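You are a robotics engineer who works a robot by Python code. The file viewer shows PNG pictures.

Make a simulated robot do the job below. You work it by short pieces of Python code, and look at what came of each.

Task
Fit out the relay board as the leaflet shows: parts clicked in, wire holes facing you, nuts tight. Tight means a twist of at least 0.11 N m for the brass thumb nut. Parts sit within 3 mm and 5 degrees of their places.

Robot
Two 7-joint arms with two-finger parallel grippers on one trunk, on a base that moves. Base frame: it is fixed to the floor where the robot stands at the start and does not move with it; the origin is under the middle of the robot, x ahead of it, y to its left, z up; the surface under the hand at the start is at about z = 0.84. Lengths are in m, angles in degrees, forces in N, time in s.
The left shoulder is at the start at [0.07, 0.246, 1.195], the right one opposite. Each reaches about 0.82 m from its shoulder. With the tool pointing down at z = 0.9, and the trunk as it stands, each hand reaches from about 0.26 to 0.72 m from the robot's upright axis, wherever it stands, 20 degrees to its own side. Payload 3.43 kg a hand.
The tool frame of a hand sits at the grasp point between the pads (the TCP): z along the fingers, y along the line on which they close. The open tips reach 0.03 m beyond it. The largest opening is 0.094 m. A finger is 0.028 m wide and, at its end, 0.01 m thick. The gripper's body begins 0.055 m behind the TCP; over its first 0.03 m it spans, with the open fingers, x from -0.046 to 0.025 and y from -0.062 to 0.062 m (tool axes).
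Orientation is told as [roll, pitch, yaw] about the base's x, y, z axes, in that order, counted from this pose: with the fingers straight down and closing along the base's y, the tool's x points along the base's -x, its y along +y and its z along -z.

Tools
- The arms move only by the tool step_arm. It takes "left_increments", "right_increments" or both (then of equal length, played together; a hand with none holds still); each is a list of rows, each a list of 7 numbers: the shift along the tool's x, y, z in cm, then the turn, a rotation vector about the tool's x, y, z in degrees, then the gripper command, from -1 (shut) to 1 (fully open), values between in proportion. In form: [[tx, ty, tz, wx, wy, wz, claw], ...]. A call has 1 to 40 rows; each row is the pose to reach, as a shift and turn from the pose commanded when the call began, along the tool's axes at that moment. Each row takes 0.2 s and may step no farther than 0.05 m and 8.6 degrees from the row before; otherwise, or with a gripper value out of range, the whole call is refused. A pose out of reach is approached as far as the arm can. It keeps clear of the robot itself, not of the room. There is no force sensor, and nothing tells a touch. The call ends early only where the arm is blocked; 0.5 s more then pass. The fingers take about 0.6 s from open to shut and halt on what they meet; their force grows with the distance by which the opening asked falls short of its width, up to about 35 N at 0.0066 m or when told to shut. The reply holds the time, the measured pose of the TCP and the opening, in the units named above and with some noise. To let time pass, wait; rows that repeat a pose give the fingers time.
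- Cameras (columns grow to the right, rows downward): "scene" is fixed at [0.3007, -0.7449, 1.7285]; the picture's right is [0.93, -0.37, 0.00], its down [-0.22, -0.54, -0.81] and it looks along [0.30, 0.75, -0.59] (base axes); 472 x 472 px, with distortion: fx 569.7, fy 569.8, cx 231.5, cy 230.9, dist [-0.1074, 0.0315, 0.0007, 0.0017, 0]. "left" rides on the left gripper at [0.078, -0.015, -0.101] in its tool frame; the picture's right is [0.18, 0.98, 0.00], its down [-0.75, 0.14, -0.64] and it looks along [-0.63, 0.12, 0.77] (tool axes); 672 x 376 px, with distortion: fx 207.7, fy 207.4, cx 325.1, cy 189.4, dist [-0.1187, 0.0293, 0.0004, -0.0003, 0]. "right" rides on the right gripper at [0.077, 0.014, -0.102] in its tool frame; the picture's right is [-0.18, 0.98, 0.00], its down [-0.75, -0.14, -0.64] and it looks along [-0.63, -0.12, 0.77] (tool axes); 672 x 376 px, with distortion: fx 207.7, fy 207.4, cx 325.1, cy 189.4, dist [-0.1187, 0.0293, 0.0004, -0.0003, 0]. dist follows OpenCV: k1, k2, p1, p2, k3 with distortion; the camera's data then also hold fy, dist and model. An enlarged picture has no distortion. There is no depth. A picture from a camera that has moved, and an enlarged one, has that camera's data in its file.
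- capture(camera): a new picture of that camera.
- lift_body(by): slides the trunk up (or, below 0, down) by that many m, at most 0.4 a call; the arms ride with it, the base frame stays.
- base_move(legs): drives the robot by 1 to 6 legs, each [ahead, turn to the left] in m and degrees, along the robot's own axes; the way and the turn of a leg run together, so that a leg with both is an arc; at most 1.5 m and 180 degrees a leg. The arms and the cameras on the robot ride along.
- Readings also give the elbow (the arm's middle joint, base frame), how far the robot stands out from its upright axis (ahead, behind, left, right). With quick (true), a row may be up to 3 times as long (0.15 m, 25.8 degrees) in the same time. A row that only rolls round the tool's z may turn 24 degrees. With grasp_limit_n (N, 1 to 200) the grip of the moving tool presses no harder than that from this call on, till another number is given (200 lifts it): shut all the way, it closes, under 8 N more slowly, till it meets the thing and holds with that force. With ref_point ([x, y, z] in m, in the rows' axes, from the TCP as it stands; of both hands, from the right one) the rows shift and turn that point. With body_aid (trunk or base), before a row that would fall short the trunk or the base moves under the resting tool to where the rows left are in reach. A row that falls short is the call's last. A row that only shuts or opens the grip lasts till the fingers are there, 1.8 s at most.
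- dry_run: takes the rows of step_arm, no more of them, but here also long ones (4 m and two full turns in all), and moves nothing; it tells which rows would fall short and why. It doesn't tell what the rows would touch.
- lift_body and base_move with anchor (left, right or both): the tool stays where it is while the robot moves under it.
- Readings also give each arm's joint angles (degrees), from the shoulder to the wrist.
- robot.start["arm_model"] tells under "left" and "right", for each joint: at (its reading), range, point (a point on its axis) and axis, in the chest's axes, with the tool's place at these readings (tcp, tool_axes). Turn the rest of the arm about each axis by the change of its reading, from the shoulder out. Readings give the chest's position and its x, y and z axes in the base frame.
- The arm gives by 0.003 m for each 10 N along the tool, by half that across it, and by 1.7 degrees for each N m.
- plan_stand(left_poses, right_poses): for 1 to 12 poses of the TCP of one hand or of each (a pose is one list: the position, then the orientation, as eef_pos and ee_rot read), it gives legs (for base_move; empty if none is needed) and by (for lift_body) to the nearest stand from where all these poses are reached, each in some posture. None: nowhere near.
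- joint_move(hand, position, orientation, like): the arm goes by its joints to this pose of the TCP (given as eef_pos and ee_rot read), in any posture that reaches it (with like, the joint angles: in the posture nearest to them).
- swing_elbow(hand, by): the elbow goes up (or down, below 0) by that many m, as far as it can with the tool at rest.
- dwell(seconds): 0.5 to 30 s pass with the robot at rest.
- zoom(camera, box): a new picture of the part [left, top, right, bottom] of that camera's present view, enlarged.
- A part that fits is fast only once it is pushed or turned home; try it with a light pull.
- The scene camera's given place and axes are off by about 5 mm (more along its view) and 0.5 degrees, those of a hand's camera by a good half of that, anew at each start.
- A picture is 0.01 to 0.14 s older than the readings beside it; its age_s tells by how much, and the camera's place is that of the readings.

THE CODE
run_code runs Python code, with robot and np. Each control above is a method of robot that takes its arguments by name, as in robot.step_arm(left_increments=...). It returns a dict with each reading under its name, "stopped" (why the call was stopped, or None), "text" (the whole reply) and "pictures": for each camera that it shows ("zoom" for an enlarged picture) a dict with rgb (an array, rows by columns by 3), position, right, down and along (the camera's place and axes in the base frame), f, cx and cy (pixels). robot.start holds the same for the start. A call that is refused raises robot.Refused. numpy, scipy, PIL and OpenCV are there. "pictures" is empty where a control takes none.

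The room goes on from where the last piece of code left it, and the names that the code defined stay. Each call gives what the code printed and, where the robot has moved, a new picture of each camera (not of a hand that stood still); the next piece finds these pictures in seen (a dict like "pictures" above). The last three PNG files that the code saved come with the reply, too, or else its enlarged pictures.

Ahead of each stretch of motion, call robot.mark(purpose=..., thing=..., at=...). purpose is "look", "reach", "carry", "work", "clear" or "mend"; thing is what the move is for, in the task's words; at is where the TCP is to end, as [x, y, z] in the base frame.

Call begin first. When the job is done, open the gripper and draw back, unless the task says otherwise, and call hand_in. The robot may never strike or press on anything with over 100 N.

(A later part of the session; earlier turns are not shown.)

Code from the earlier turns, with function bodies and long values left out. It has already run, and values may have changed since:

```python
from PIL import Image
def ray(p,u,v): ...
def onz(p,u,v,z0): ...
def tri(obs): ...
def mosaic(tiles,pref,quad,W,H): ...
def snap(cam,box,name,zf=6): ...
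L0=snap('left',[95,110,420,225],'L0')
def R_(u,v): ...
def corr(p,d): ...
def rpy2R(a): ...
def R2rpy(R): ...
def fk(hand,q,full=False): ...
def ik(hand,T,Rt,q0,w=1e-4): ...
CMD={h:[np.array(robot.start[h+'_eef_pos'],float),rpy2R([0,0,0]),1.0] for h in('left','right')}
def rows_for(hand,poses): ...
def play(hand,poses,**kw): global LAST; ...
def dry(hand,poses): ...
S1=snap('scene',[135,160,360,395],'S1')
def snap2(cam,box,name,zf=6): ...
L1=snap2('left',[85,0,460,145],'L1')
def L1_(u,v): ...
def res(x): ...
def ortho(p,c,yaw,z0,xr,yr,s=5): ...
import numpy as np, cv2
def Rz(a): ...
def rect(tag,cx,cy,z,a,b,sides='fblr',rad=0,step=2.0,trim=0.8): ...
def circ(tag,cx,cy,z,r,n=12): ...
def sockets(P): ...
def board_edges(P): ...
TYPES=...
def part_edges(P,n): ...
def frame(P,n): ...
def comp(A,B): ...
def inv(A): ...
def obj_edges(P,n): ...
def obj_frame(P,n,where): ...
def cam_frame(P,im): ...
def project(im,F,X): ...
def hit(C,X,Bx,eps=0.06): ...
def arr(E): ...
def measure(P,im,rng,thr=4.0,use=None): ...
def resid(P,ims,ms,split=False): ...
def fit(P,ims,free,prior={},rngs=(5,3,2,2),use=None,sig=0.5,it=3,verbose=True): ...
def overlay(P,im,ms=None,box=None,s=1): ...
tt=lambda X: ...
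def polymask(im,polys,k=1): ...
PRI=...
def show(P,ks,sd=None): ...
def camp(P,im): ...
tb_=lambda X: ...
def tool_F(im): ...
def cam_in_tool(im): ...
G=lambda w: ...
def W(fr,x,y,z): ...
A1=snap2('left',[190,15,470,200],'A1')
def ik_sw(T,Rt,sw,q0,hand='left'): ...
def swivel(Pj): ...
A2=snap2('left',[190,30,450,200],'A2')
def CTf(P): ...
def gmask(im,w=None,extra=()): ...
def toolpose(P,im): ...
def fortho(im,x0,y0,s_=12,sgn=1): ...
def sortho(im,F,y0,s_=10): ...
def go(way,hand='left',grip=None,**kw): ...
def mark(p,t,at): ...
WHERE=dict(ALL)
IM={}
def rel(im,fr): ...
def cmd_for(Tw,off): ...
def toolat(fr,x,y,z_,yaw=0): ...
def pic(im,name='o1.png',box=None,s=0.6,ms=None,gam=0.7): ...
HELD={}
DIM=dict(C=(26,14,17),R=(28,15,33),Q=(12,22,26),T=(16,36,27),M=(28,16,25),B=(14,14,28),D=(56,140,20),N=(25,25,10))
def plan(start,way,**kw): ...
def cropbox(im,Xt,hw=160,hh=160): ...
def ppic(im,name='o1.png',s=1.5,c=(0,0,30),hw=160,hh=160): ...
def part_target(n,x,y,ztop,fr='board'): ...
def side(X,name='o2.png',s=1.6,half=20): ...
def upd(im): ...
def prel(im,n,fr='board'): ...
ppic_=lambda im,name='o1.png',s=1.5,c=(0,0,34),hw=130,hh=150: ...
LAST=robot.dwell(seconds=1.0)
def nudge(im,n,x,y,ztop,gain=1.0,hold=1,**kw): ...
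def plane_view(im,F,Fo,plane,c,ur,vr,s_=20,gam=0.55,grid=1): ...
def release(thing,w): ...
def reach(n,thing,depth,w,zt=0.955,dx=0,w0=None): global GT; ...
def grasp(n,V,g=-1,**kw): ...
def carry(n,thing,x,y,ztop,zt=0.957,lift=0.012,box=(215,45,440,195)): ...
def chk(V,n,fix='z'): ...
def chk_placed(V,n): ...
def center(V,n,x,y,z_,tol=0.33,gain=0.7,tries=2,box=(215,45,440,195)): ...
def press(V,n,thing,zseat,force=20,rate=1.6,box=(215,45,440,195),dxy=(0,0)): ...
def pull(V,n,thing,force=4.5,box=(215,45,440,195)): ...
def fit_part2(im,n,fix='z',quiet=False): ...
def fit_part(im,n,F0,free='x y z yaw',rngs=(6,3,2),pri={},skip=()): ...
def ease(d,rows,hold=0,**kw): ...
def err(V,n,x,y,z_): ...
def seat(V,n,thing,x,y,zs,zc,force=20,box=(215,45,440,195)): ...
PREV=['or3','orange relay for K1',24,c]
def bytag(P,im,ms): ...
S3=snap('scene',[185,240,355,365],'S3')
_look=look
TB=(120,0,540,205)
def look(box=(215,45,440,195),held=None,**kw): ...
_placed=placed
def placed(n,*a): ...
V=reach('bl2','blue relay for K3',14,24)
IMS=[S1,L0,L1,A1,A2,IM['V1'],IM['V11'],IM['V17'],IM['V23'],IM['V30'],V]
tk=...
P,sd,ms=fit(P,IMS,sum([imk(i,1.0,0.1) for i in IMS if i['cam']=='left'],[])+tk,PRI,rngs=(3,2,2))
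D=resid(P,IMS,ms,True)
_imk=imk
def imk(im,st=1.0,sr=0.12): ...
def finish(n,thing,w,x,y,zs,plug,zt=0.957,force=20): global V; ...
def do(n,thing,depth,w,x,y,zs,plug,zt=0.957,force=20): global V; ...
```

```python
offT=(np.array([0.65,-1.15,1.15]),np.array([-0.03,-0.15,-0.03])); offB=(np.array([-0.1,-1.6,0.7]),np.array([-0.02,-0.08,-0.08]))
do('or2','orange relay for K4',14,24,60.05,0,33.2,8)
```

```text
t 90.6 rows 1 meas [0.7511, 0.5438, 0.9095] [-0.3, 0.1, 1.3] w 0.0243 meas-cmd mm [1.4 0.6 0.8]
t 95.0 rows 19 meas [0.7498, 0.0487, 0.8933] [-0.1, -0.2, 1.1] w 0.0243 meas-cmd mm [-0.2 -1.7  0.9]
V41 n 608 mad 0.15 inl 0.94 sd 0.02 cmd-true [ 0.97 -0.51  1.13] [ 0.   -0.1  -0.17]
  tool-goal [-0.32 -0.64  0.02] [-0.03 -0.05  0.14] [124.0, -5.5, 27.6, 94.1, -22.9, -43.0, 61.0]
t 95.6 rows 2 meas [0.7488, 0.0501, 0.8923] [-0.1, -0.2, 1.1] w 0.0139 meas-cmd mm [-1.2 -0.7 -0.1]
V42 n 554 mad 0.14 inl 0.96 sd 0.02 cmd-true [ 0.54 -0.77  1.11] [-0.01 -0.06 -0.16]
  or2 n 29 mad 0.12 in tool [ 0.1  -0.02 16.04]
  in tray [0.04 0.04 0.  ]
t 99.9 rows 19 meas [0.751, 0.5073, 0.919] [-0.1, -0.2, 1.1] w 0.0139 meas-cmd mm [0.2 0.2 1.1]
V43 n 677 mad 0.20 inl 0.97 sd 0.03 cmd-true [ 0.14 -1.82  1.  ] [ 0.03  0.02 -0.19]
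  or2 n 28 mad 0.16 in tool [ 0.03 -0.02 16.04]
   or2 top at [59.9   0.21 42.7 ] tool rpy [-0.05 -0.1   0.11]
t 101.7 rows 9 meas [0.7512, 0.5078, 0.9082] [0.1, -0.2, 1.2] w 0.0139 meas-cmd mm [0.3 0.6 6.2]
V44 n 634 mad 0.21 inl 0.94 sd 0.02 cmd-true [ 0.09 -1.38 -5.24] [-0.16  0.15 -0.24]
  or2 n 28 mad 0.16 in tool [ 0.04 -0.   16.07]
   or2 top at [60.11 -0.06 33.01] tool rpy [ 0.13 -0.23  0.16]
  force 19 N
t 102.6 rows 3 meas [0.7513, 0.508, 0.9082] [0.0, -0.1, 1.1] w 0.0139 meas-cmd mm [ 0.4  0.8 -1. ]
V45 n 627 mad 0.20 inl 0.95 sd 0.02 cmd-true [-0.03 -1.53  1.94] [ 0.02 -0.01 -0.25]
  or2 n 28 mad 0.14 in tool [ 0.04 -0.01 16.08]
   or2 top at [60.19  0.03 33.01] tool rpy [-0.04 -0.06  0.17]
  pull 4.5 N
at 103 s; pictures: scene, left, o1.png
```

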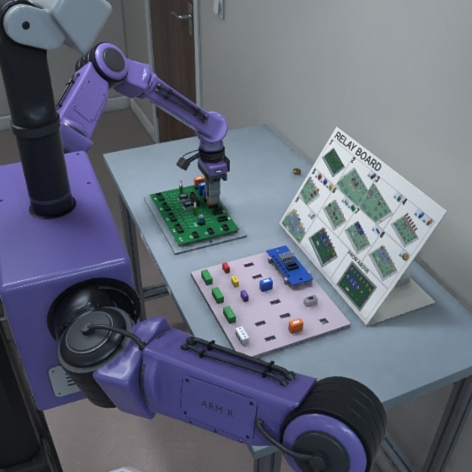

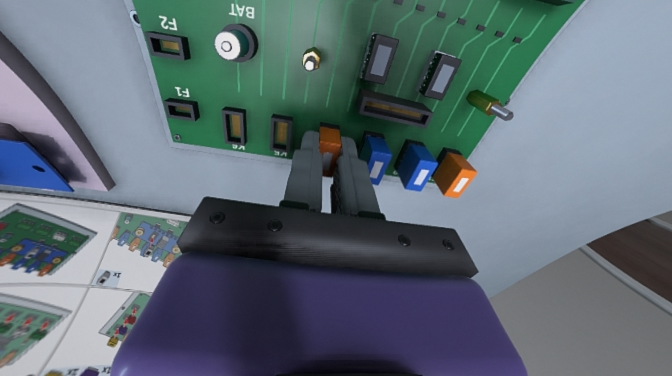

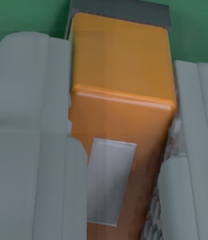

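```python
offT=(np.array([0.7,-0.95,1.1]),np.array([0,-0.12,-0.2])); offB=(np.array([0.0,-1.65,0.8]),np.array([0,-0.03,-0.22]))
do('bl1','blue relay for K5',14,24,60.05,-36,33.2,8); print(LAST['robot x, y, heading'],LAST['left_joint angles'])
```

```text
t 103.2 rows 1 meas [0.7519, 0.5078, 0.9099] [-0.1, -0.1, 1.1] w 0.0238 meas-cmd mm [1.  0.6 1.7]
t 106.8 rows 16 meas [0.7476, 0.1454, 0.893] [0.0, 0.0, 0.6] w 0.0238 meas-cmd mm [-0.6 -1.1  0.6]
V46 n 592 mad 0.20 inl 0.95 sd 0.01 cmd-true [ 0.55 -0.92  1.21] [ 0.01 -0.25  0.06]
  tool-goal [ 0.15 -0.03 -0.11] [-0.01  0.13 -0.26] [127.5, 6.3, 20.7, 102.7, -28.4, -38.9, 52.4]
t 107.4 rows 1 meas [0.7477, 0.1452, 0.8928] [0.0, 0.0, 0.6] w 0.0139 meas-cmd mm [-0.5 -1.3  0.4]
V47 n 528 mad 0.19 inl 0.95 sd 0.02 cmd-true [ 0.36 -0.78  1.42] [ 0.01 -0.22  0.07]
  bl1 n 29 mad 0.09 in tool [ 0.4  -0.03 15.68]
  in tray [-0.1  -0.22  0.  ]
t 111.1 rows 16 meas [0.7514, 0.4699, 0.9174] [0.0, 0.0, 0.6] w 0.0139 meas-cmd mm [-0.5 -1.1 -0.2]
V48 n 668 mad 0.25 inl 0.93 sd 0.03 cmd-true [ 0.19 -1.11  0.68] [ 0.02 -0.1   0.06]
  bl1 n 28 mad 0.13 in tool [ 0.35 -0.04 15.68]
   bl1 top at [ 59.89 -36.54  43.12] tool rpy [-0.02  0.07 -0.28]
t 111.7 rows 2 meas [0.7524, 0.4711, 0.9167] [0.0, 0.0, 0.6] w 0.0139 meas-cmd mm [ 0.4 -0.4  0.1]
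V49 n 657 mad 0.24 inl 0.93 sd 0.03 cmd-true [ 0.1  -1.35  0.65] [ 0.01 -0.13  0.07]
   bl1 top at [ 60.09 -35.88  42.13] tool rpy [-0.01  0.1  -0.29]
t 113.5 rows 9 meas [0.7529, 0.4717, 0.9076] [0.3, 0.0, 0.7] w 0.0139 meas-cmd mm [0.9 0.3 6. ]
V50 n 597 mad 0.26 inl 0.93 sd 0.02 cmd-true [-0.06 -1.12 -5.4 ] [-0.23 -0.08  0.05]
  bl1 n 28 mad 0.16 in tool [ 0.35 -0.02 15.71]
   bl1 top at [ 60.23 -36.12  33.17] tool rpy [ 0.23  0.05 -0.27]
  force 20 N
t 114.5 rows 3 meas [0.753, 0.4719, 0.9076] [0.1, 0.0, 0.8] w 0.0139 meas-cmd mm [ 1.   0.5 -1.4]
V51 n 597 mad 0.27 inl 0.94 sd 0.02 cmd-true [-0.12 -1.31  1.93] [-0.   -0.16  0.04]
  bl1 n 28 mad 0.17 in tool [ 0.35 -0.02 15.72]
   bl1 top at [ 60.27 -36.    33.17] tool rpy [ 0.01  0.13 -0.26]
  pull 4.4 N
[0.2673, -0.0002, -0.0] [135.7, 47.4, 1.7, 90.8, -34.7, -54.3, 17.4]
at 115 s; pictures: scene, left, o1.png
```

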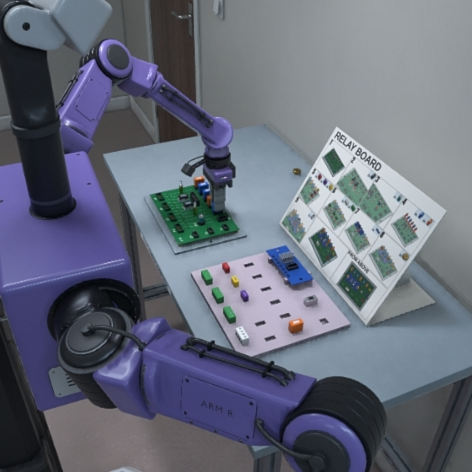

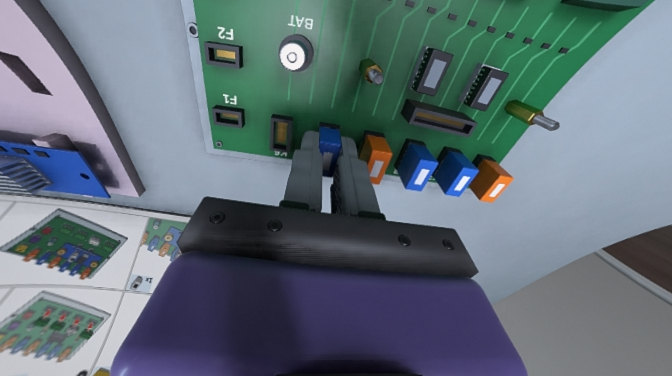

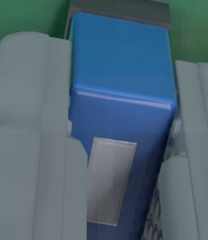

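```python
offT=(np.array([0.65,-0.85,1.15]),np.array([0,-0.12,-0.05])); offB=(np.array([0.05,-1.45,0.8]),np.array([0,-0.06,-0.05]))
do('or1','orange relay for K6',14,24,60.05,-72,33.2,8); print(LAST['left_joint angles'])
```

```text
t 115.2 rows 1 meas [0.7531, 0.472, 0.9077] [0.0, 0.0, 0.9] w 0.0238 meas-cmd mm [ 1.1  0.6 -0.3]
t 119.5 rows 19 meas [0.7496, 0.002, 0.8926] [-0.1, 0.1, 0.8] w 0.0238 meas-cmd mm [-1.3 -0.7  0.2]
V52 n 437 mad 0.14 inl 0.98 sd 0.05 cmd-true [ 0.82 -0.57  0.9 ] [ 0.   -0.3   0.22]
  tool-goal [-0.17 -0.28  0.25] [ 0.    0.18 -0.27] [121.5, -11.0, 30.5, 87.3, -19.9, -47.1, 64.3]
t 120.1 rows 1 meas [0.7503, 0.0027, 0.8922] [0.0, 0.1, 1.2] w 0.0143 meas-cmd mm [-0.6  0.  -0.2]
V53 n 386 mad 0.14 inl 0.99 sd 0.05 cmd-true [ 0.5  -1.29  1.2 ] [-0.02 -0.27 -0.29]
  or1 n 30 mad 0.11 in tool [-0.37 -0.01 15.96]
  in tray [ 0.49  0.43 -0.  ]
t 124.3 rows 19 meas [0.7542, 0.4346, 0.9168] [0.0, 0.1, 1.2] w 0.0143 meas-cmd mm [ 2.4 -0.6 -1.1]
V54 n 447 mad 0.24 inl 0.91 sd 0.04 cmd-true [-0.68 -1.8   1.37] [-0.04 -0.16 -0.28]
  or1 n 28 mad 0.11 in tool [-0.36 -0.01 15.95]
   or1 top at [ 60.74 -71.65  42.43] tool rpy [0.05 0.1  0.23]
t 125.0 rows 2 meas [0.752, 0.4355, 0.9173] [0.0, 0.1, 1.2] w 0.0143 meas-cmd mm [0.4 0.3 0.1]
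V55 n 441 mad 0.26 inl 0.93 sd 0.04 cmd-true [ 0.19 -1.17  0.73] [-0.05 -0.16 -0.29]
   or1 top at [ 59.65 -72.32  42.33] tool rpy [0.05 0.09 0.24]
t 126.9 rows 9 meas [0.7528, 0.4353, 0.9082] [0.2, -0.1, 1.2] w 0.0143 meas-cmd mm [ 0.9 -0.1  6.3]
V56 n 412 mad 0.25 inl 0.92 sd 0.03 cmd-true [ 0.24 -1.04 -5.15] [-0.22 -0.03 -0.26]
  or1 n 29 mad 0.16 in tool [-0.36  0.01 15.98]
   or1 top at [ 59.95 -72.12  32.92] tool rpy [ 0.22 -0.04  0.21]
  force 19 N
t 127.9 rows 3 meas [0.7529, 0.4355, 0.9082] [0.0, 0.2, 1.2] w 0.0143 meas-cmd mm [ 1.   0.1 -0.8]
V57 n 409 mad 0.25 inl 0.93 sd 0.03 cmd-true [ 0.12 -1.22  1.95] [-0.02 -0.17 -0.27]
  or1 n 28 mad 0.14 in tool [-0.36  0.   16.  ]
   or1 top at [ 60.03 -72.    32.91] tool rpy [0.02 0.11 0.22]
  pull 4.5 N
[135.9, 44.0, 2.6, 95.2, -35.8, -51.7, 22.7]
at 128 s; pictures: scene, left, o1.png
```

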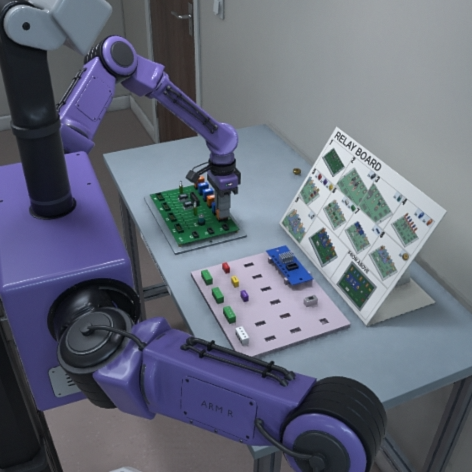

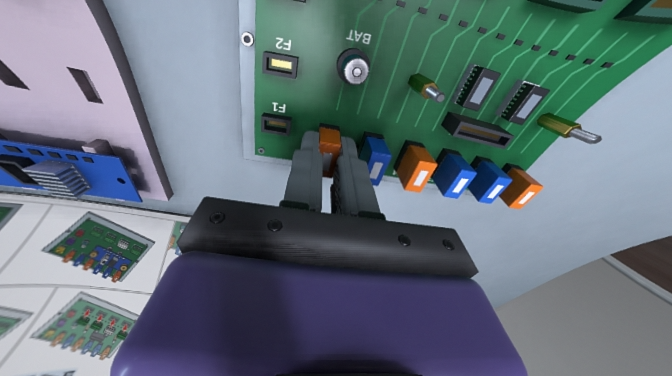

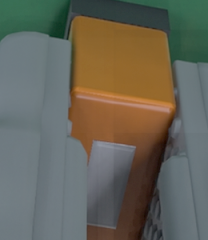

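```python
ZS=dict(C=16.1,R=33.2,Q=26.25,T=27.05,B=25.5)
def placed(n,x,y,z_):
    zs=ZS.get(TYPES[n],z_); _placed(n,x-0.55*(zs-z_),y,zs); WHERE['pk'+n]='tray'
for n in ('or3','bl3','bl2','or2','bl1'): placed(n,P[n+'@b.x'],P[n+'@b.y'],P[n+'@b.z'])
def do(n,thing,depth,w,x,y,zs,plug,zt=0.957,force=20,zr=0.955):
    global V
    try:
        release(PREV[1],PREV[2]); placed(PREV[0],*PREV[3])
        V=reach(n,thing,depth,w,zt=zr); assert np.abs(V['T'][1]-GT[1]).max()<2
        V=grasp(n,V); assert abs(LAST['left_gripper_width']*1000-DIM[TYPES[n]][1]+1.2)<1.2
        V=carry(n,thing,x,y,zs+plug+1.8,zt=zt)
        if force is None: return
        V,c=seat(V,n,thing,x,y,zs,zs+plug+0.8,force=force)
        PREV[:]=[n,thing,w,c]
    finally: ppic_(V,s=0.8)
offT=(np.array([0.65,-1.05,1.15]),np.array([-0.05,-0.12,-0.05])); offB=(np.array([-0.1,-1.5,0.9]),np.array([-0.03,-0.1,-0.05]))
do('yel','yellow fuse',11.5,30,52.05,-112,26.25,8,zt=0.945,force=None,zr=0.945)
ppic(V,s=1.5,c=(0,0,30),hw=150,hh=130)
p_=side(comp(V['T'],HELD['yel'])[1]-[0,0,20],None)
Image.fromarray(plane_view(p_,cam_frame(P,p_),frame(P,'board'),'y',-112-8,(37,67),(25,0),20)).save('o2.png')
```

```text
t 128.6 rows 1 meas [0.7531, 0.4355, 0.9083] [0.0, 0.2, 1.2] w 0.0239 meas-cmd mm [1.2 0.1 0.3]
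t 131.8 rows 13 meas [0.6876, 0.1873, 0.889] [0.1, -0.1, 1.3] w 0.03 meas-cmd mm [ 0.2 -0.   1. ]
V58 n 572 mad 0.29 inl 0.88 sd 0.02 cmd-true [ 0.14 -0.98  0.7 ] [-0.14 -0.18 -0.33]
  tool-goal [ 0.51 -0.07  0.45] [0.09 0.05 0.28] [134.0, 9.4, 14.9, 118.1, -38.4, -28.3, 55.2]
t 132.3 rows 1 meas [0.6872, 0.1872, 0.8888] [0.0, -0.1, 0.8] w 0.0207 meas-cmd mm [-0.2 -0.1  0.8]
V59 n 544 mad 0.25 inl 0.88 sd 0.02 cmd-true [ 0.49 -0.86  0.88] [-0.13 -0.17  0.17]
  yel n 32 mad 0.11 in tool [-0.28  0.43 18.77]
  in tray [0.42 0.26 0.  ]
t 135.3 rows 13 meas [0.7452, 0.3957, 0.9135] [0.0, 0.0, 0.8] w 0.0207 meas-cmd mm [ 0.7  1.1 -0.4]
V60 n 332 mad 0.23 inl 0.93 sd 0.06 cmd-true [-0.36 -1.67  0.65] [-0.14 -0.06  0.19]
  yel n 32 mad 0.07 in tool [-0.33  0.41 18.77]
   yel top at [  52.39 -111.81   36.3 ] tool rpy [ 0.11 -0.04 -0.24]
at 135 s; pictures: scene, left, o1.png, o2.png
```

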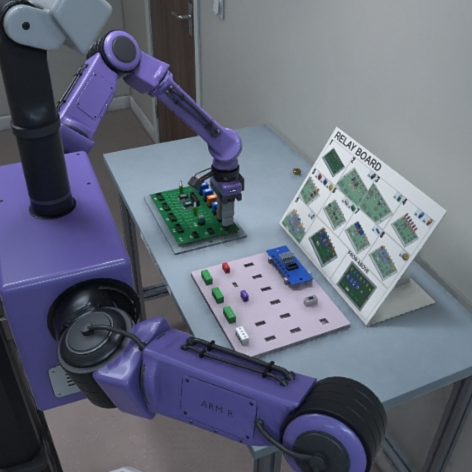

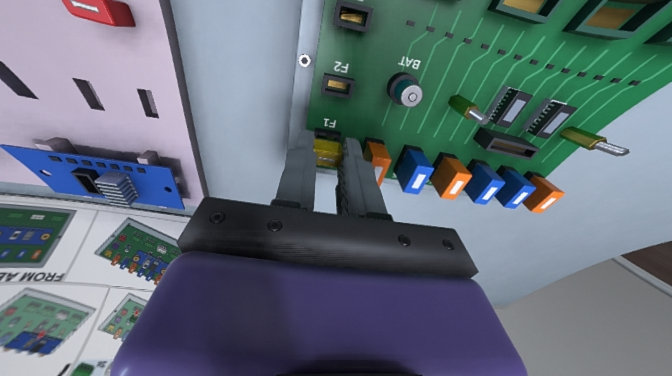

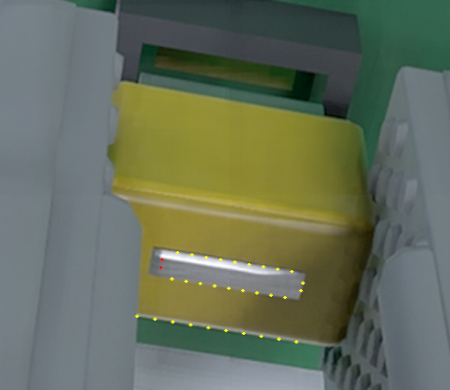

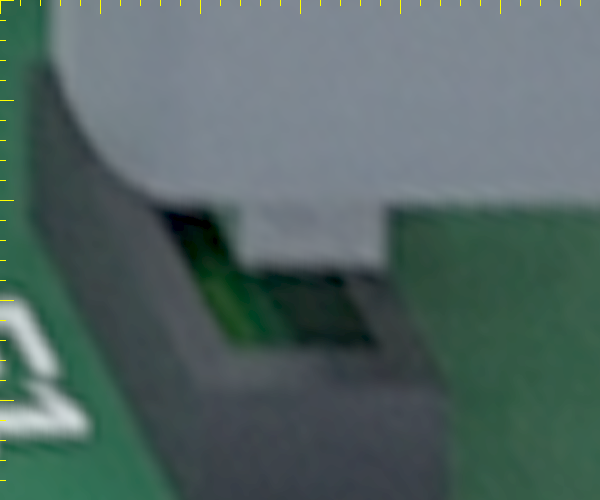

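```python
_fit_part=fit_part
def fit_part(im,n,F0,free='x y z yaw',rngs=(6,3,2),pri={},skip=()):
    if TYPES[n] in 'QB':
        H=comp(inv(im['T']),F0); F0=comp(im['T'],(H[0],np.array([H[1][0],-0.03,H[1][2]]))); pri=dict(pri,y=0.02); skip=tuple(skip)+('L.l','L.r')
    return _fit_part(im,n,F0,free,rngs,pri,skip)
chk(V,'yel')
try:
    V,c=seat(V,'yel','yellow fuse',52.05,-112,26.25,35); PREV[:]=['yel','yellow fuse',30,c]
finally: ppic_(V,s=0.8)
```

```text
yel n 28 mad 0.07 in tool [-0.33 -0.03 18.77]
   yel top at [  52.38 -112.26   36.3 ] tool rpy [ 0.11 -0.04 -0.24]
t 137.4 rows 10 meas [0.7447, 0.3939, 0.9047] [0.2, -0.3, 0.8] w 0.0207 meas-cmd mm [ 0.2 -1.2  6.9]
V61 n 286 mad 0.22 inl 0.91 sd 0.07 cmd-true [ 0.22 -0.96 -5.18] [-0.31  0.31  0.16]
  yel n 28 mad 0.07 in tool [-0.33 -0.03 18.76]
   yel top at [  51.87 -112.42   26.03] tool rpy [ 0.27 -0.42 -0.21]
  force 19 N
t 138.3 rows 3 meas [0.7449, 0.3941, 0.9047] [-0.1, 0.0, 0.8] w 0.0207 meas-cmd mm [ 0.4 -1.  -0.2]
V62 n 284 mad 0.24 inl 0.92 sd 0.07 cmd-true [ 0.02 -1.12  1.93] [-0.09  0.03  0.18]
  yel n 28 mad 0.07 in tool [-0.33 -0.03 18.76]
   yel top at [  51.97 -112.34   26.05] tool rpy [ 0.06 -0.13 -0.23]
  pull 4.4 N
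at 138 s; pictures: scene, left, o1.png
```

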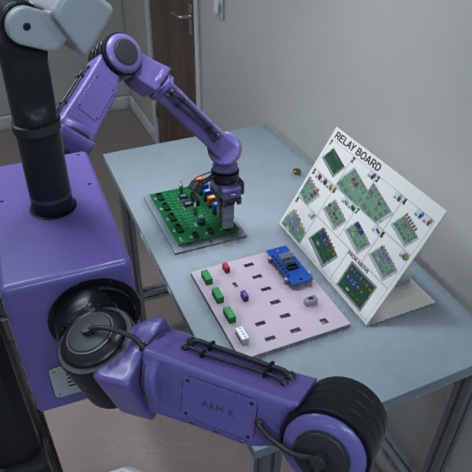

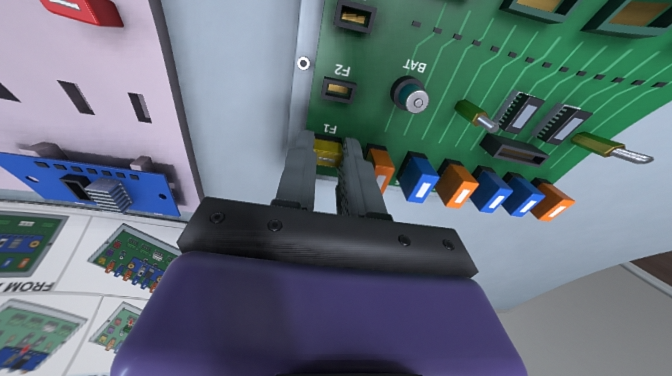

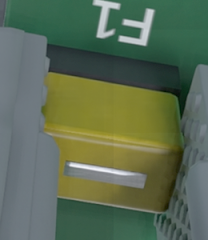

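```python
P['Q_lb']=11.9
def look(box=None,held=None,**kw):
    p=CMD['left'][0]
    if p[1]<0.32: box=TB if p[0]>0.66 else (120,40,540,215)
    elif p[0]<0.665: box=(130,50,540,215)
    elif p[1]<0.42: box=(270,0,540,195)
    else: box=(190,20,470,195)
    return _look(box=box,held=held,**kw)
ZS['Q']=26.15
do('pur','purple fuse',11.5,30,10.05,-112,26.15,8,zt=0.945,zr=0.945)
```

```text
t 138.9 rows 1 meas [0.7446, 0.3942, 0.9048] [-0.1, -0.1, 0.8] w 0.0298 meas-cmd mm [ 0.1 -0.9  0.9]
t 141.9 rows 13 meas [0.6881, 0.132, 0.8889] [0.0, 0.0, 0.8] w 0.0298 meas-cmd mm [-0.3 -1.3  0.9]
V63 n 694 mad 0.26 inl 0.96 sd 0.01 cmd-true [ 1.15 -0.53  1.17] [-0.13 -0.17  0.14]
  tool-goal [-0.5  -0.52 -0.02] [ 0.08  0.05 -0.19] [132.6, 2.5, 20.7, 115.3, -34.5, -29.5, 60.0]
t 142.5 rows 2 meas [0.6879, 0.1353, 0.8879] [-0.1, 0.0, 0.8] w 0.0207 meas-cmd mm [-0.5  1.6 -0.1]
V64 n 645 mad 0.25 inl 0.95 sd 0.01 cmd-true [ 0.7  -1.26  1.24] [-0.11 -0.12  0.15]
  pur n 30 mad 0.10 in tool [-0.6  -0.04 18.4 ]
  in tray [0.56 0.55 0.  ]
t 145.7 rows 14 meas [0.7024, 0.3956, 0.9134] [-0.1, 0.0, 0.8] w 0.0207 meas-cmd mm [ 0.2  1.4 -0. ]
V65 n 864 mad 0.14 inl 0.97 sd 0.04 cmd-true [ 0.13 -1.26  1.29] [-0.07 -0.04  0.14]
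  pur n 30 mad 0.06 in tool [-0.64 -0.03 18.4 ]
   pur top at [   9.87 -112.22   35.56] tool rpy [ 0.04 -0.06 -0.19]
t 147.8 rows 10 meas [0.7032, 0.3935, 0.9044] [0.2, -0.4, 0.7] w 0.0207 meas-cmd mm [ 0.8 -0.9  7.1]
V66 n 750 mad 0.15 inl 0.97 sd 0.04 cmd-true [ 0.38 -0.72 -5.4 ] [-0.34  0.19  0.18]
  pur n 30 mad 0.06 in tool [-0.64 -0.03 18.41]
   pur top at [   9.86 -112.47   26.15] tool rpy [ 0.3  -0.29 -0.23]
  force 20 N
t 148.7 rows 3 meas [0.7034, 0.3937, 0.9044] [0.0, 0.0, 0.8] w 0.0207 meas-cmd mm [ 1.  -0.7 -0.3]
V67 n 742 mad 0.15 inl 0.97 sd 0.04 cmd-true [ 0.19 -0.9   1.94] [-0.09 -0.11  0.17]
  pur n 30 mad 0.05 in tool [-0.64 -0.03 18.41]
   pur top at [   9.96 -112.37   26.15] tool rpy [ 0.06  0.01 -0.22]
  pull 4.5 N
at 149 s; pictures: scene, left, o1.png
```

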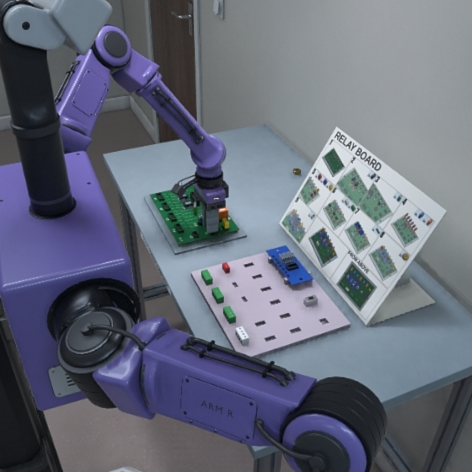

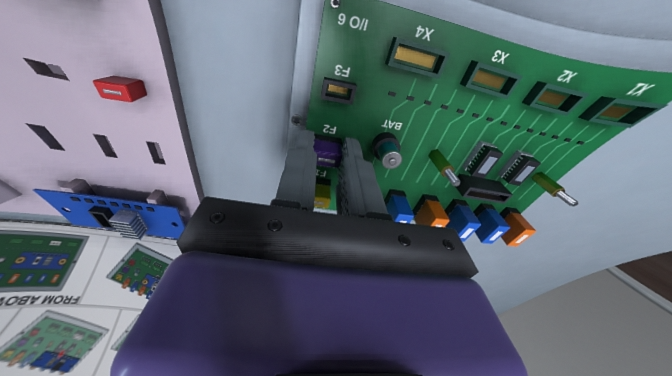

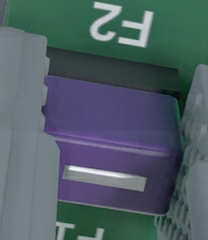

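```python
offB=(np.array([0.05,-1.25,1.0]),np.array([-0.06,-0.08,0.0])); OFFS=np.array([0.2,-1.05,0.85])
do('red','red fuse',11.5,30,-31.95,-112,26.15,8,zt=0.942,zr=0.94)
```

```text
t 149.3 rows 1 meas [0.7037, 0.3938, 0.9045] [0.0, 0.0, 0.8] w 0.0295 meas-cmd mm [ 1.3 -0.6  0.8]
t 151.8 rows 10 meas [0.687, 0.2403, 0.8884] [0.0, 0.0, 0.8] w 0.0295 meas-cmd mm [ 0.6 -1.   0.4]
V68 n 408 mad 0.30 inl 0.93 sd 0.04 cmd-true [-0.07 -1.3   0.71] [-0.11 -0.18  0.15]
  tool-goal [0.72 0.25 0.44] [ 0.06  0.06 -0.2 ] [135.6, 17.9, 9.4, 119.4, -43.1, -29.3, 50.1]
t 152.3 rows 1 meas [0.6866, 0.2404, 0.8884] [0.0, 0.0, 0.8] w 0.0208 meas-cmd mm [ 0.2 -0.9  0.4]
V69 n 352 mad 0.23 inl 0.91 sd 0.04 cmd-true [ 0.32 -1.41  0.76] [-0.09 -0.17  0.16]
  red n 30 mad 0.10 in tool [ 0.17 -0.03 18.89]
  in tray [0.14 0.34 0.  ]
t 154.9 rows 11 meas [0.6626, 0.3937, 0.9144] [0.0, 0.0, 0.8] w 0.0208 meas-cmd mm [ 1.5 -0.   0.4]
V70 n 694 mad 0.11 inl 0.99 sd 0.07 cmd-true [-0.02 -1.6   0.96] [-0.15 -0.07  0.2 ]
  red n 30 mad 0.08 in tool [ 0.14 -0.03 18.89]
   red top at [ -31.83 -111.62   35.99] tool rpy [ 0.09 -0.02 -0.2 ]
t 157.0 rows 10 meas [0.6623, 0.3927, 0.9037] [0.3, -0.2, 0.8] w 0.0208 meas-cmd mm [ 1.1 -1.   5.9]
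V71 n 625 mad 0.11 inl 1.00 sd 0.07 cmd-true [ 0.23 -0.74 -5.12] [-0.42  0.12  0.28]
  red n 30 mad 0.06 in tool [ 0.14 -0.03 18.89]
   red top at [ -32.02 -112.44   25.87] tool rpy [ 0.36 -0.21 -0.28]
  force 19 N
t 158.1 rows 3 meas [0.6624, 0.3929, 0.9037] [0.0, 0.0, 0.8] w 0.0208 meas-cmd mm [ 1.2 -0.8 -1.2]
V72 n 622 mad 0.12 inl 1.00 sd 0.07 cmd-true [ 0.06 -0.95  1.92] [-0.15 -0.12  0.23]
  red n 31 mad 0.07 in tool [ 0.14 -0.03 18.89]
   red top at [ -31.93 -112.32   25.9 ] tool rpy [ 0.09  0.04 -0.23]
  pull 4.4 N
at 158 s; pictures: scene, left, o1.png
```

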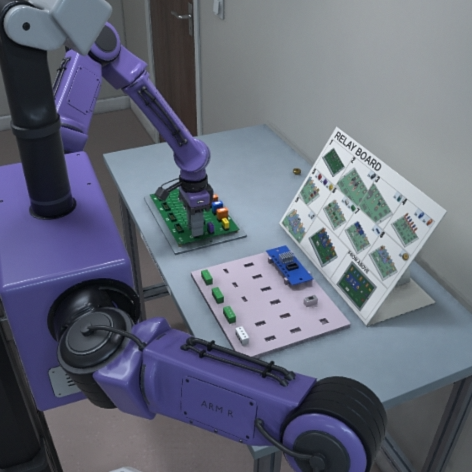

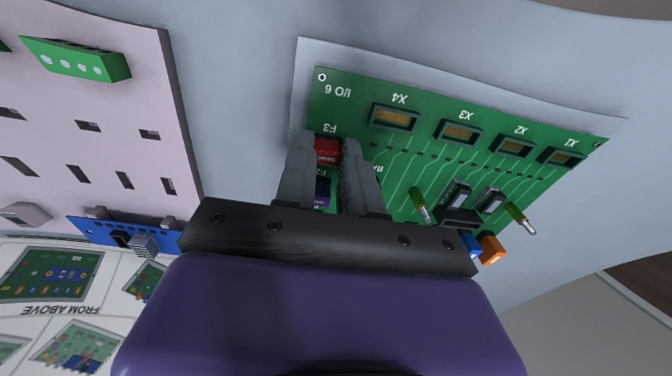

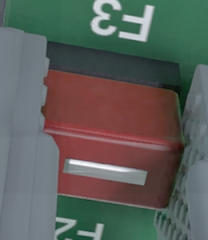

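```python
offB=(np.array([0.05,-1.5,0.8]),np.array([-0.12,-0.05,0.1])); offT=(np.array([0.45,-1.15,1.0]),np.array([-0.12,-0.15,0.05])); OFFS=np.array([0.2,-1.15,0.85])
do('g3','green terminal for X1',12,44,-61.95,100,27.05,8,zt=0.948,zr=0.938,force=None)
print(LAST['left_joint angles'])
ppic(V,s=1.3,c=(0,0,30),hw=210,hh=140)
p_=side(comp(V['T'],HELD['g3'])[1]-[0,0,20],None)
Image.fromarray(plane_view(p_,cam_frame(P,p_),frame(P,'board'),'y',100-15,(-77,-47),(25,0),16)).save('o2.png')
```

```text
t 158.7 rows 1 meas [0.6625, 0.393, 0.9038] [0.0, 0.0, 1.3] w 0.0299 meas-cmd mm [ 1.3 -0.7 -0.1]
t 161.3 rows 11 meas [0.6318, 0.2254, 0.8889] [0.0, 0.2, 0.8] w 0.0438 meas-cmd mm [0.3 0.2 0.8]
V73 n 348 mad 0.26 inl 0.95 sd 0.06 cmd-true [ 1.07 -0.71  1.06] [-0.01 -0.4   0.14]
  tool-goal [-0.62 -0.44 -0.06] [-0.1   0.25 -0.09] [139.9, 11.4, 7.8, 130.7, -49.6, -19.4, 57.7]
t 162.3 rows 2 meas [0.6313, 0.2255, 0.8881] [0.0, 0.1, 0.9] w 0.0349 meas-cmd mm [-0.2  0.   0. ]
V74 n 273 mad 0.16 inl 0.97 sd 0.07 cmd-true [ 0.51 -1.27  1.04] [ 0.01 -0.37  0.05]
  g3 n 58 mad 0.41 in tool [-0.58  0.03 17.96]
  in tray [ 0.45  0.42 -0.  ]
t 166.1 rows 17 meas [0.6264, 0.606, 0.9139] [0.0, 0.1, 0.9] w 0.0349 meas-cmd mm [0.  1.2 0.1]
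V75 n 426 mad 0.11 inl 0.93 sd 0.10 cmd-true [ 0.28 -1.47  0.75] [-0.03 -0.21  0.11]
  g3 n 56 mad 0.42 in tool [-0.69 -0.04 17.96]
   g3 top at [-62.12  99.88  36.9 ] tool rpy [-0.08  0.16 -0.01]
[153.1, 46.4, -35.1, 94.2, -14.0, -44.7, -21.0]
at 166 s; pictures: scene, left, o1.png, o2.png
```

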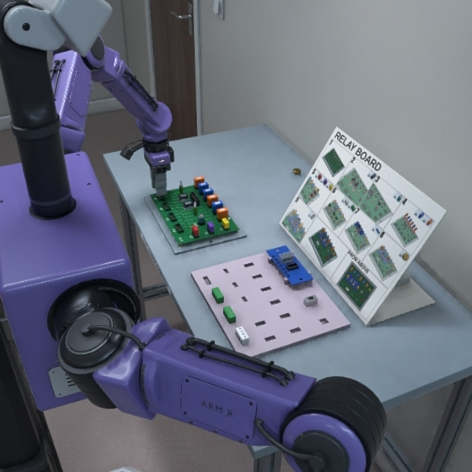

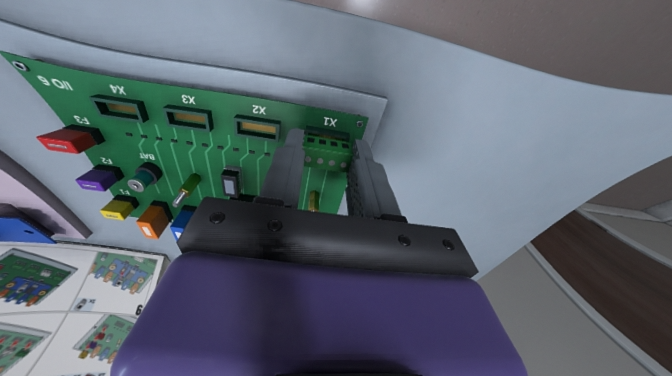

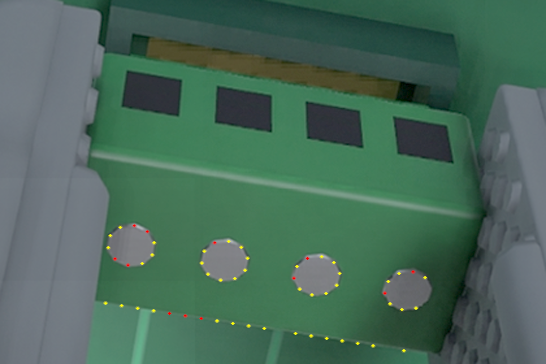

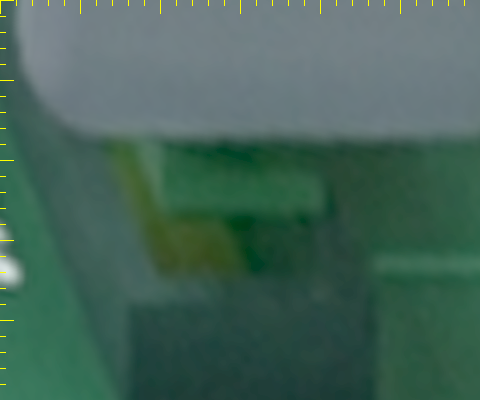

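```python
try:
    V,c=seat(V,'g3','green terminal for X1',-61.95,100,27.05,35.8); PREV[:]=['g3','green terminal for X1',43,c]
finally: ppic_(V,s=0.8,hw=210)
```

```text
t 168.1 rows 9 meas [0.6256, 0.6054, 0.905] [0.1, 0.1, 0.9] w 0.0349 meas-cmd mm [-0.9  0.3  7.2]
V76 n 347 mad 0.11 inl 0.93 sd 0.10 cmd-true [ 0.36 -1.28 -5.6 ] [-0.11 -0.19  0.14]
  g3 n 58 mad 0.34 in tool [-0.69 -0.04 17.96]
   g3 top at [-62.07 100.02  27.25] tool rpy [-0.01  0.14 -0.04]
  force 21 N
t 169.1 rows 3 meas [0.6256, 0.6056, 0.905] [-0.1, 0.1, 0.9] w 0.0349 meas-cmd mm [-0.9  0.5 -0.3]
V77 n 350 mad 0.11 inl 0.93 sd 0.10 cmd-true [ 0.34 -1.37  1.94] [ 0.04 -0.23  0.12]
  g3 n 58 mad 0.35 in tool [-0.69 -0.05 17.95]
   g3 top at [-62.06 100.06  27.27] tool rpy [-0.16  0.18 -0.02]
  pull 4.5 N
at 169 s; pictures: scene, left, o1.png
```

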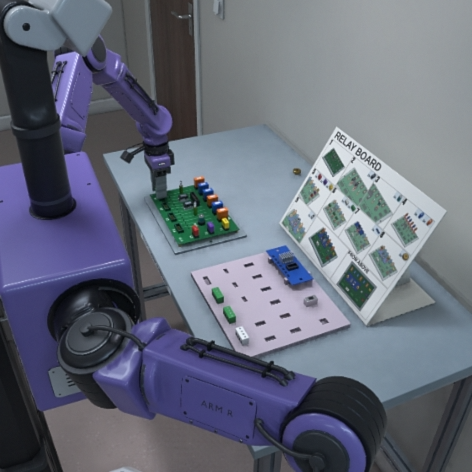

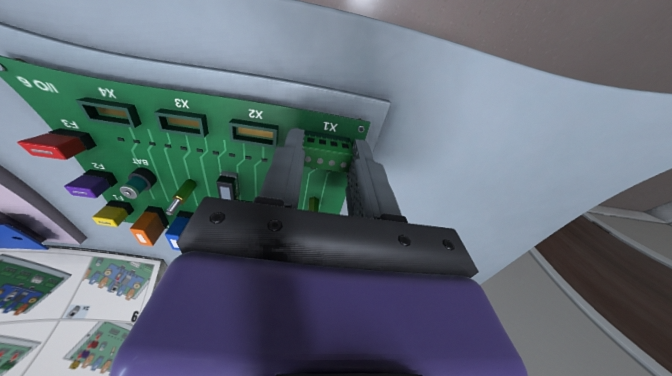

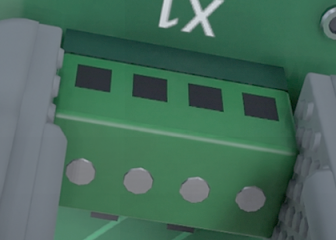

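```python
offT=(np.array([0.75,-0.8,1.05]),np.array([-0.05,-0.25,0.05])); offB=(np.array([0.15,-1.45,0.8]),np.array([-0.05,-0.15,0.05]))
do('wh','white terminal for X2',12,43,-61.95,44,27.1,8,zt=0.948,zr=0.942); print(LAST['left_joint angles'])
```

```text
t 169.9 rows 1 meas [0.626, 0.6057, 0.9054] [-0.1, 0.1, 0.9] w 0.0428 meas-cmd mm [-0.5  0.6  1.1]
t 175.0 rows 21 meas [0.6345, 0.0225, 0.8884] [0.0, -0.4, 1.1] w 0.0428 meas-cmd mm [-1.1  0.9  0.3]
V78 n 378 mad 0.21 inl 0.95 sd 0.06 cmd-true [ 0.57 -1.25  0.89] [-0.07 -0.09  0.03]
  tool-goal [0.18 0.45 0.16] [ 0.01 -0.16  0.02] [136.1, -15.9, 31.9, 114.3, -23.5, -27.1, 69.6]
t 175.7 rows 2 meas [0.6343, 0.0222, 0.8884] [0.0, -0.4, 1.1] w 0.0348 meas-cmd mm [-1.3  0.9  0.3]
V79 n 309 mad 0.19 inl 0.96 sd 0.05 cmd-true [ 0.77 -1.33  0.91] [-0.06 -0.05 -0.  ]
  wh n 57 mad 0.60 in tool [-0.06 -0.06 18.14]
  in tray [0.11 0.15 0.  ]
t 180.4 rows 21 meas [0.6279, 0.5478, 0.9139] [0.0, -0.4, 1.1] w 0.0348 meas-cmd mm [-0.2 -1.1 -0.1]
V80 n 478 mad 0.13 inl 0.92 sd 0.05 cmd-true [ 0.54 -0.91  1.28] [-0.04  0.13 -0.01]
  wh n 53 mad 0.24 in tool [-0.18 -0.24 18.14]
   wh top at [-62.14  43.28  36.42] tool rpy [-0.01 -0.28  0.06]
t 181.0 rows 2 meas [0.6282, 0.5503, 0.9136] [0.0, -0.4, 1.1] w 0.0348 meas-cmd mm [0.1 0.8 0.4]
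V81 n 482 mad 0.12 inl 0.93 sd 0.05 cmd-true [-0.07 -1.39  0.59] [-0.04  0.1  -0.01]
   wh top at [-61.54  44.33  36.33] tool rpy [-0.01 -0.25  0.06]
t 182.9 rows 9 meas [0.6286, 0.5486, 0.9047] [0.1, -0.3, 1.0] w 0.0348 meas-cmd mm [ 0.9 -0.6  6.7]
V82 n 423 mad 0.12 inl 0.94 sd 0.05 cmd-true [ 0.13 -1.06 -5.34] [-0.13  0.2   0.03]
  wh n 53 mad 0.22 in tool [-0.18 -0.24 18.15]
   wh top at [-62.05  43.77  27.03] tool rpy [ 0.08 -0.35  0.02]
  force 20 N
t 183.8 rows 3 meas [0.6286, 0.5487, 0.9047] [-0.2, -0.4, 1.2] w 0.0348 meas-cmd mm [ 0.9 -0.5 -0.6]
V83 n 424 mad 0.11 inl 0.93 sd 0.05 cmd-true [ 0.12 -1.16  1.95] [0.01 0.18 0.  ]
  wh n 54 mad 0.24 in tool [-0.18 -0.25 18.14]
   wh top at [-62.04  43.82  27.04] tool rpy [-0.06 -0.33  0.05]
  pull 4.5 N
[154.3, 43.8, -32.6, 104.6, -22.7, -37.5, -11.8]
at 184 s; pictures: scene, left, o1.png
```

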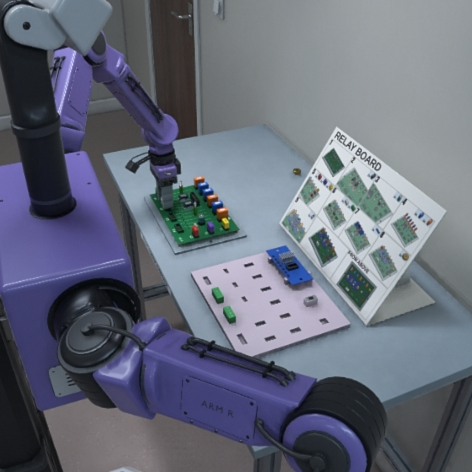

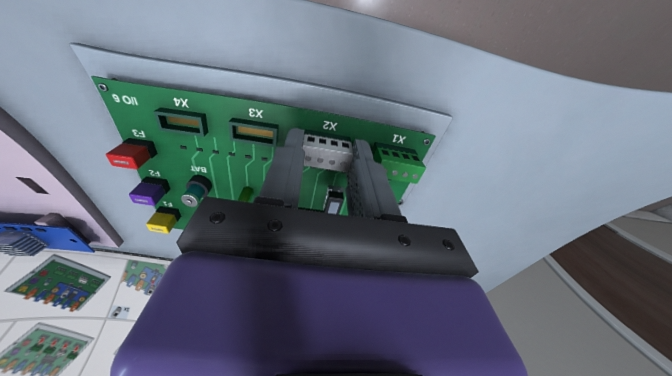

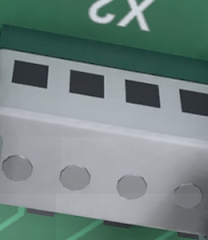

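```python
offT=(np.array([0.65,-1.1,1.0]),np.array([-0.05,-0.15,0.03])); offB=(np.array([0.2,-1.3,0.85]),np.array([-0.04,-0.02,0.03]))
do('g2','green terminal for X3',12,43,-61.95,-12,27.1,8,zt=0.948,zr=0.942); print(LAST['left_joint angles'])
```

```text
t 184.5 rows 1 meas [0.6263, 0.5498, 0.9037] [-0.2, -0.3, 1.1] w 0.0426 meas-cmd mm [-1.4  0.6 -0.6]
t 188.0 rows 16 meas [0.6324, 0.1582, 0.8879] [-0.1, -0.1, 1.1] w 0.0426 meas-cmd mm [-0.5  1.  -0.2]
V84 n 447 mad 0.13 inl 0.95 sd 0.02 cmd-true [ 0.86 -1.69  1.04] [ 0.03 -0.19 -0.1 ]
  tool-goal [-0.21  0.59 -0.04] [-0.08  0.04  0.13] [141.2, -9.2, 13.5, 128.1, -3.0, -14.1, 27.3]
t 189.1 rows 2 meas [0.6316, 0.1572, 0.8866] [-0.1, -0.1, 1.1] w 0.0349 meas-cmd mm [-1.3  0.4 -1.5]
V85 n 372 mad 0.10 inl 0.99 sd 0.03 cmd-true [ 1.07 -1.56  1.73] [ 0.   -0.12 -0.09]
  g2 n 58 mad 0.45 in tool [-0.39 -0.03 17.27]
  in tray [-0.02  0.   -0.  ]
t 192.7 rows 16 meas [0.6288, 0.493, 0.9139] [-0.1, -0.1, 1.1] w 0.0349 meas-cmd mm [-0.  -0.1  0.7]
V86 n 433 mad 0.20 inl 0.88 sd 0.06 cmd-true [ 0.78 -2.23  1.18] [ 0.02 -0.   -0.08]
  g2 n 57 mad 0.34 in tool [-0.55 -0.04 17.27]
   g2 top at [-62.35 -11.08  36.57] tool rpy [-0.06 -0.02  0.11]
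t 193.4 rows 2 meas [0.6286, 0.4943, 0.9126] [-0.1, -0.1, 1.1] w 0.0349 meas-cmd mm [-0.3  1.5  0.3]
V87 n 432 mad 0.21 inl 0.86 sd 0.06 cmd-true [ 0.78 -1.97  1.21] [-0.01  0.03 -0.09]
   g2 top at [-62.29 -11.61  35.67] tool rpy [-0.04 -0.05  0.12]
t 195.2 rows 9 meas [0.6288, 0.4935, 0.9044] [0.0, -0.2, 1.1] w 0.0349 meas-cmd mm [-0.4  1.   7.3]
V88 n 390 mad 0.27 inl 0.87 sd 0.06 cmd-true [ 0.76 -1.86 -5.38] [-0.03  0.08 -0.04]
  g2 n 56 mad 0.34 in tool [-0.55 -0.03 17.27]
   g2 top at [-61.99 -12.01  27.09] tool rpy [-0.01 -0.1   0.07]
  force 20 N
t 196.1 rows 3 meas [0.6288, 0.4936, 0.9044] [0.0, -0.1, 1.1] w 0.0349 meas-cmd mm [-0.4  1.1 -0.1]
V89 n 392 mad 0.28 inl 0.86 sd 0.06 cmd-true [ 0.72 -1.89  1.94] [ 0.    0.02 -0.06]
  g2 n 56 mad 0.35 in tool [-0.55 -0.03 17.27]
   g2 top at [-61.97 -11.99  27.1 ] tool rpy [-0.04 -0.04  0.09]
  pull 4.5 N
[152.4, 36.7, -29.2, 113.5, -23.3, -31.1, -6.4]
at 196 s; pictures: scene, left, o1.png
```

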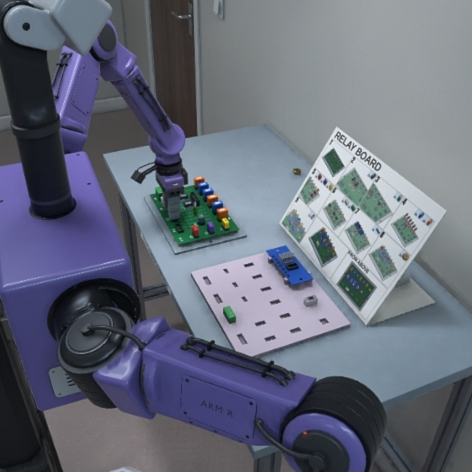

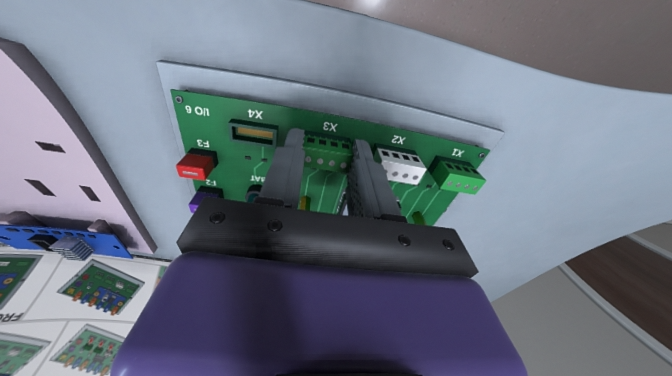

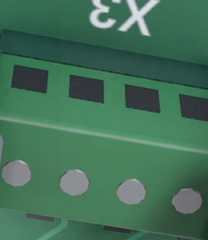

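```python
offT=(np.array([0.8,-1.4,1.1]),np.array([0,-0.15,0.0])); offB=(np.array([0.55,-1.8,1.0]),np.array([0,-0.02,0.0])); OFFS=np.array([0.55,-1.6,0.95])
do('g1','green terminal for X4',12,43,-61.95,-68,27.1,8,zt=0.948,zr=0.942); print(LAST['left_joint angles'])
```

```text
t 196.8 rows 1 meas [0.6282, 0.4908, 0.9039] [0.0, -0.1, 1.1] w 0.0428 meas-cmd mm [-1.  -1.7  0.4]
t 201.0 rows 17 meas [0.6333, 0.0898, 0.8877] [0.0, -0.1, 1.2] w 0.0428 meas-cmd mm [-1.1  0.8 -0.5]
V90 n 406 mad 0.12 inl 0.96 sd 0.03 cmd-true [ 1.62 -1.44  1.37] [-0.01 -0.12 -0.15]
  tool-goal [-0.82  0.04 -0.27] [ 0.01 -0.03  0.15] [139.3, -12.1, 23.8, 122.5, -18.8, -19.7, 54.6]
t 201.8 rows 1 meas [0.6333, 0.0896, 0.8876] [0.0, -0.1, 1.2] w 0.0347 meas-cmd mm [-1.1  0.6 -0.6]
V91 n 332 mad 0.11 inl 1.00 sd 0.04 cmd-true [ 1.64 -1.24  1.52] [-0.05 -0.11 -0.16]
  g1 n 58 mad 0.44 in tool [-1.02  0.   17.58]
  in tray [ 0.19 -0.13 -0.  ]
t 205.4 rows 16 meas [0.63, 0.4361, 0.9139] [0.0, -0.1, 1.2] w 0.0347 meas-cmd mm [ 0.4 -0.4  0.2]
V92 n 410 mad 0.29 inl 0.89 sd 0.05 cmd-true [ 0.84 -1.5   0.84] [-0.   -0.02 -0.1 ]
  g1 n 57 mad 0.26 in tool [-1.18 -0.04 17.58]
   g1 top at [-62.09 -68.33  37.06] tool rpy [ 0.  -0.   0.1]
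t 207.5 rows 10 meas [0.6298, 0.4367, 0.9044] [0.1, -0.2, 1.2] w 0.0347 meas-cmd mm [ 0.2 -0.1  6.9]
V93 n 366 mad 0.30 inl 0.84 sd 0.05 cmd-true [ 0.85 -1.41 -5.44] [-0.08  0.08 -0.11]
  g1 n 58 mad 0.31 in tool [-1.18 -0.02 17.6 ]
   g1 top at [-62.11 -68.11  27.12] tool rpy [ 0.07 -0.1   0.11]
  force 20 N
t 208.4 rows 3 meas [0.6299, 0.4368, 0.9044] [0.0, 0.0, 1.2] w 0.0347 meas-cmd mm [ 0.3 -0.  -0.4]
V94 n 367 mad 0.31 inl 0.83 sd 0.05 cmd-true [ 0.76 -1.48  1.95] [-0.01 -0.09 -0.12]
  g1 n 57 mad 0.28 in tool [-1.18 -0.02 17.61]
   g1 top at [-62.07 -68.07  27.11] tool rpy [0.01 0.07 0.12]
  pull 4.5 N
[154.3, 37.5, -22.8, 120.7, -40.3, -31.2, 15.0]
at 208 s; pictures: scene, left, o1.png
```

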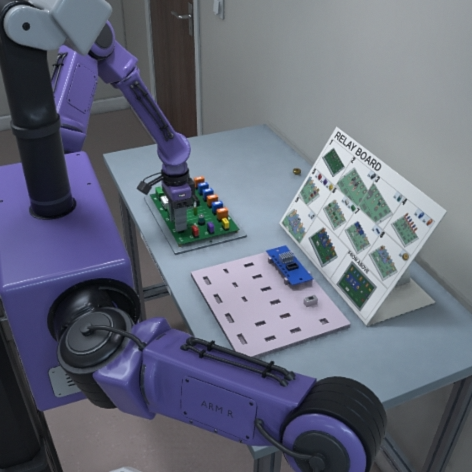

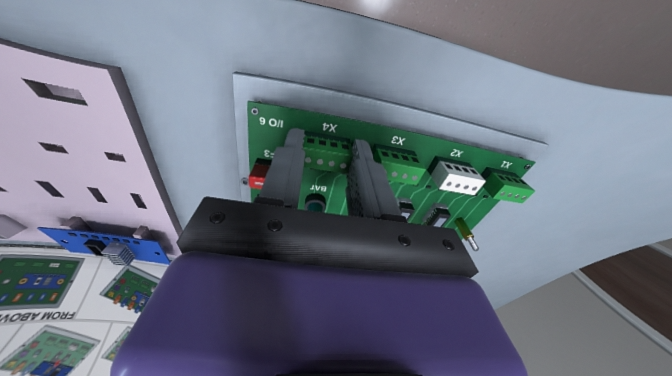

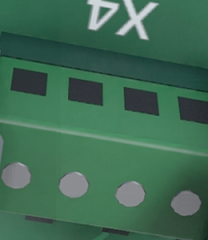

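```python
Fc=obj_frame(P,'card','tray')
v17=IM['V17']; 
a=plane_view(S3,cam_frame(P,S3),Fc,'y',3,(-35,35),(25,-20),10)
b=plane_view(L1,cam_frame(P,L1),Fc,'z',14,(45,-25),(22.5,-22.5),10)
c_=plane_view(A1,cam_frame(P,A1),Fc,'z',7.4,(45,-25),(22.5,-22.5),10)
Fb_=frame(P,'board')
d=plane_view(S1,cam_frame(P,S1),Fb_,'y',-20,(-33,37),(45,0),10)
Image.fromarray(np.vstack([np.hstack([a,b]),np.hstack([c_,d])])).save('o1.png')
Image.fromarray(overlay(P,S3,{},[470,0,900,330],2.2)).save('o2.png')
```

```text
at 208 s; pictures: o1.png, o2.png
```

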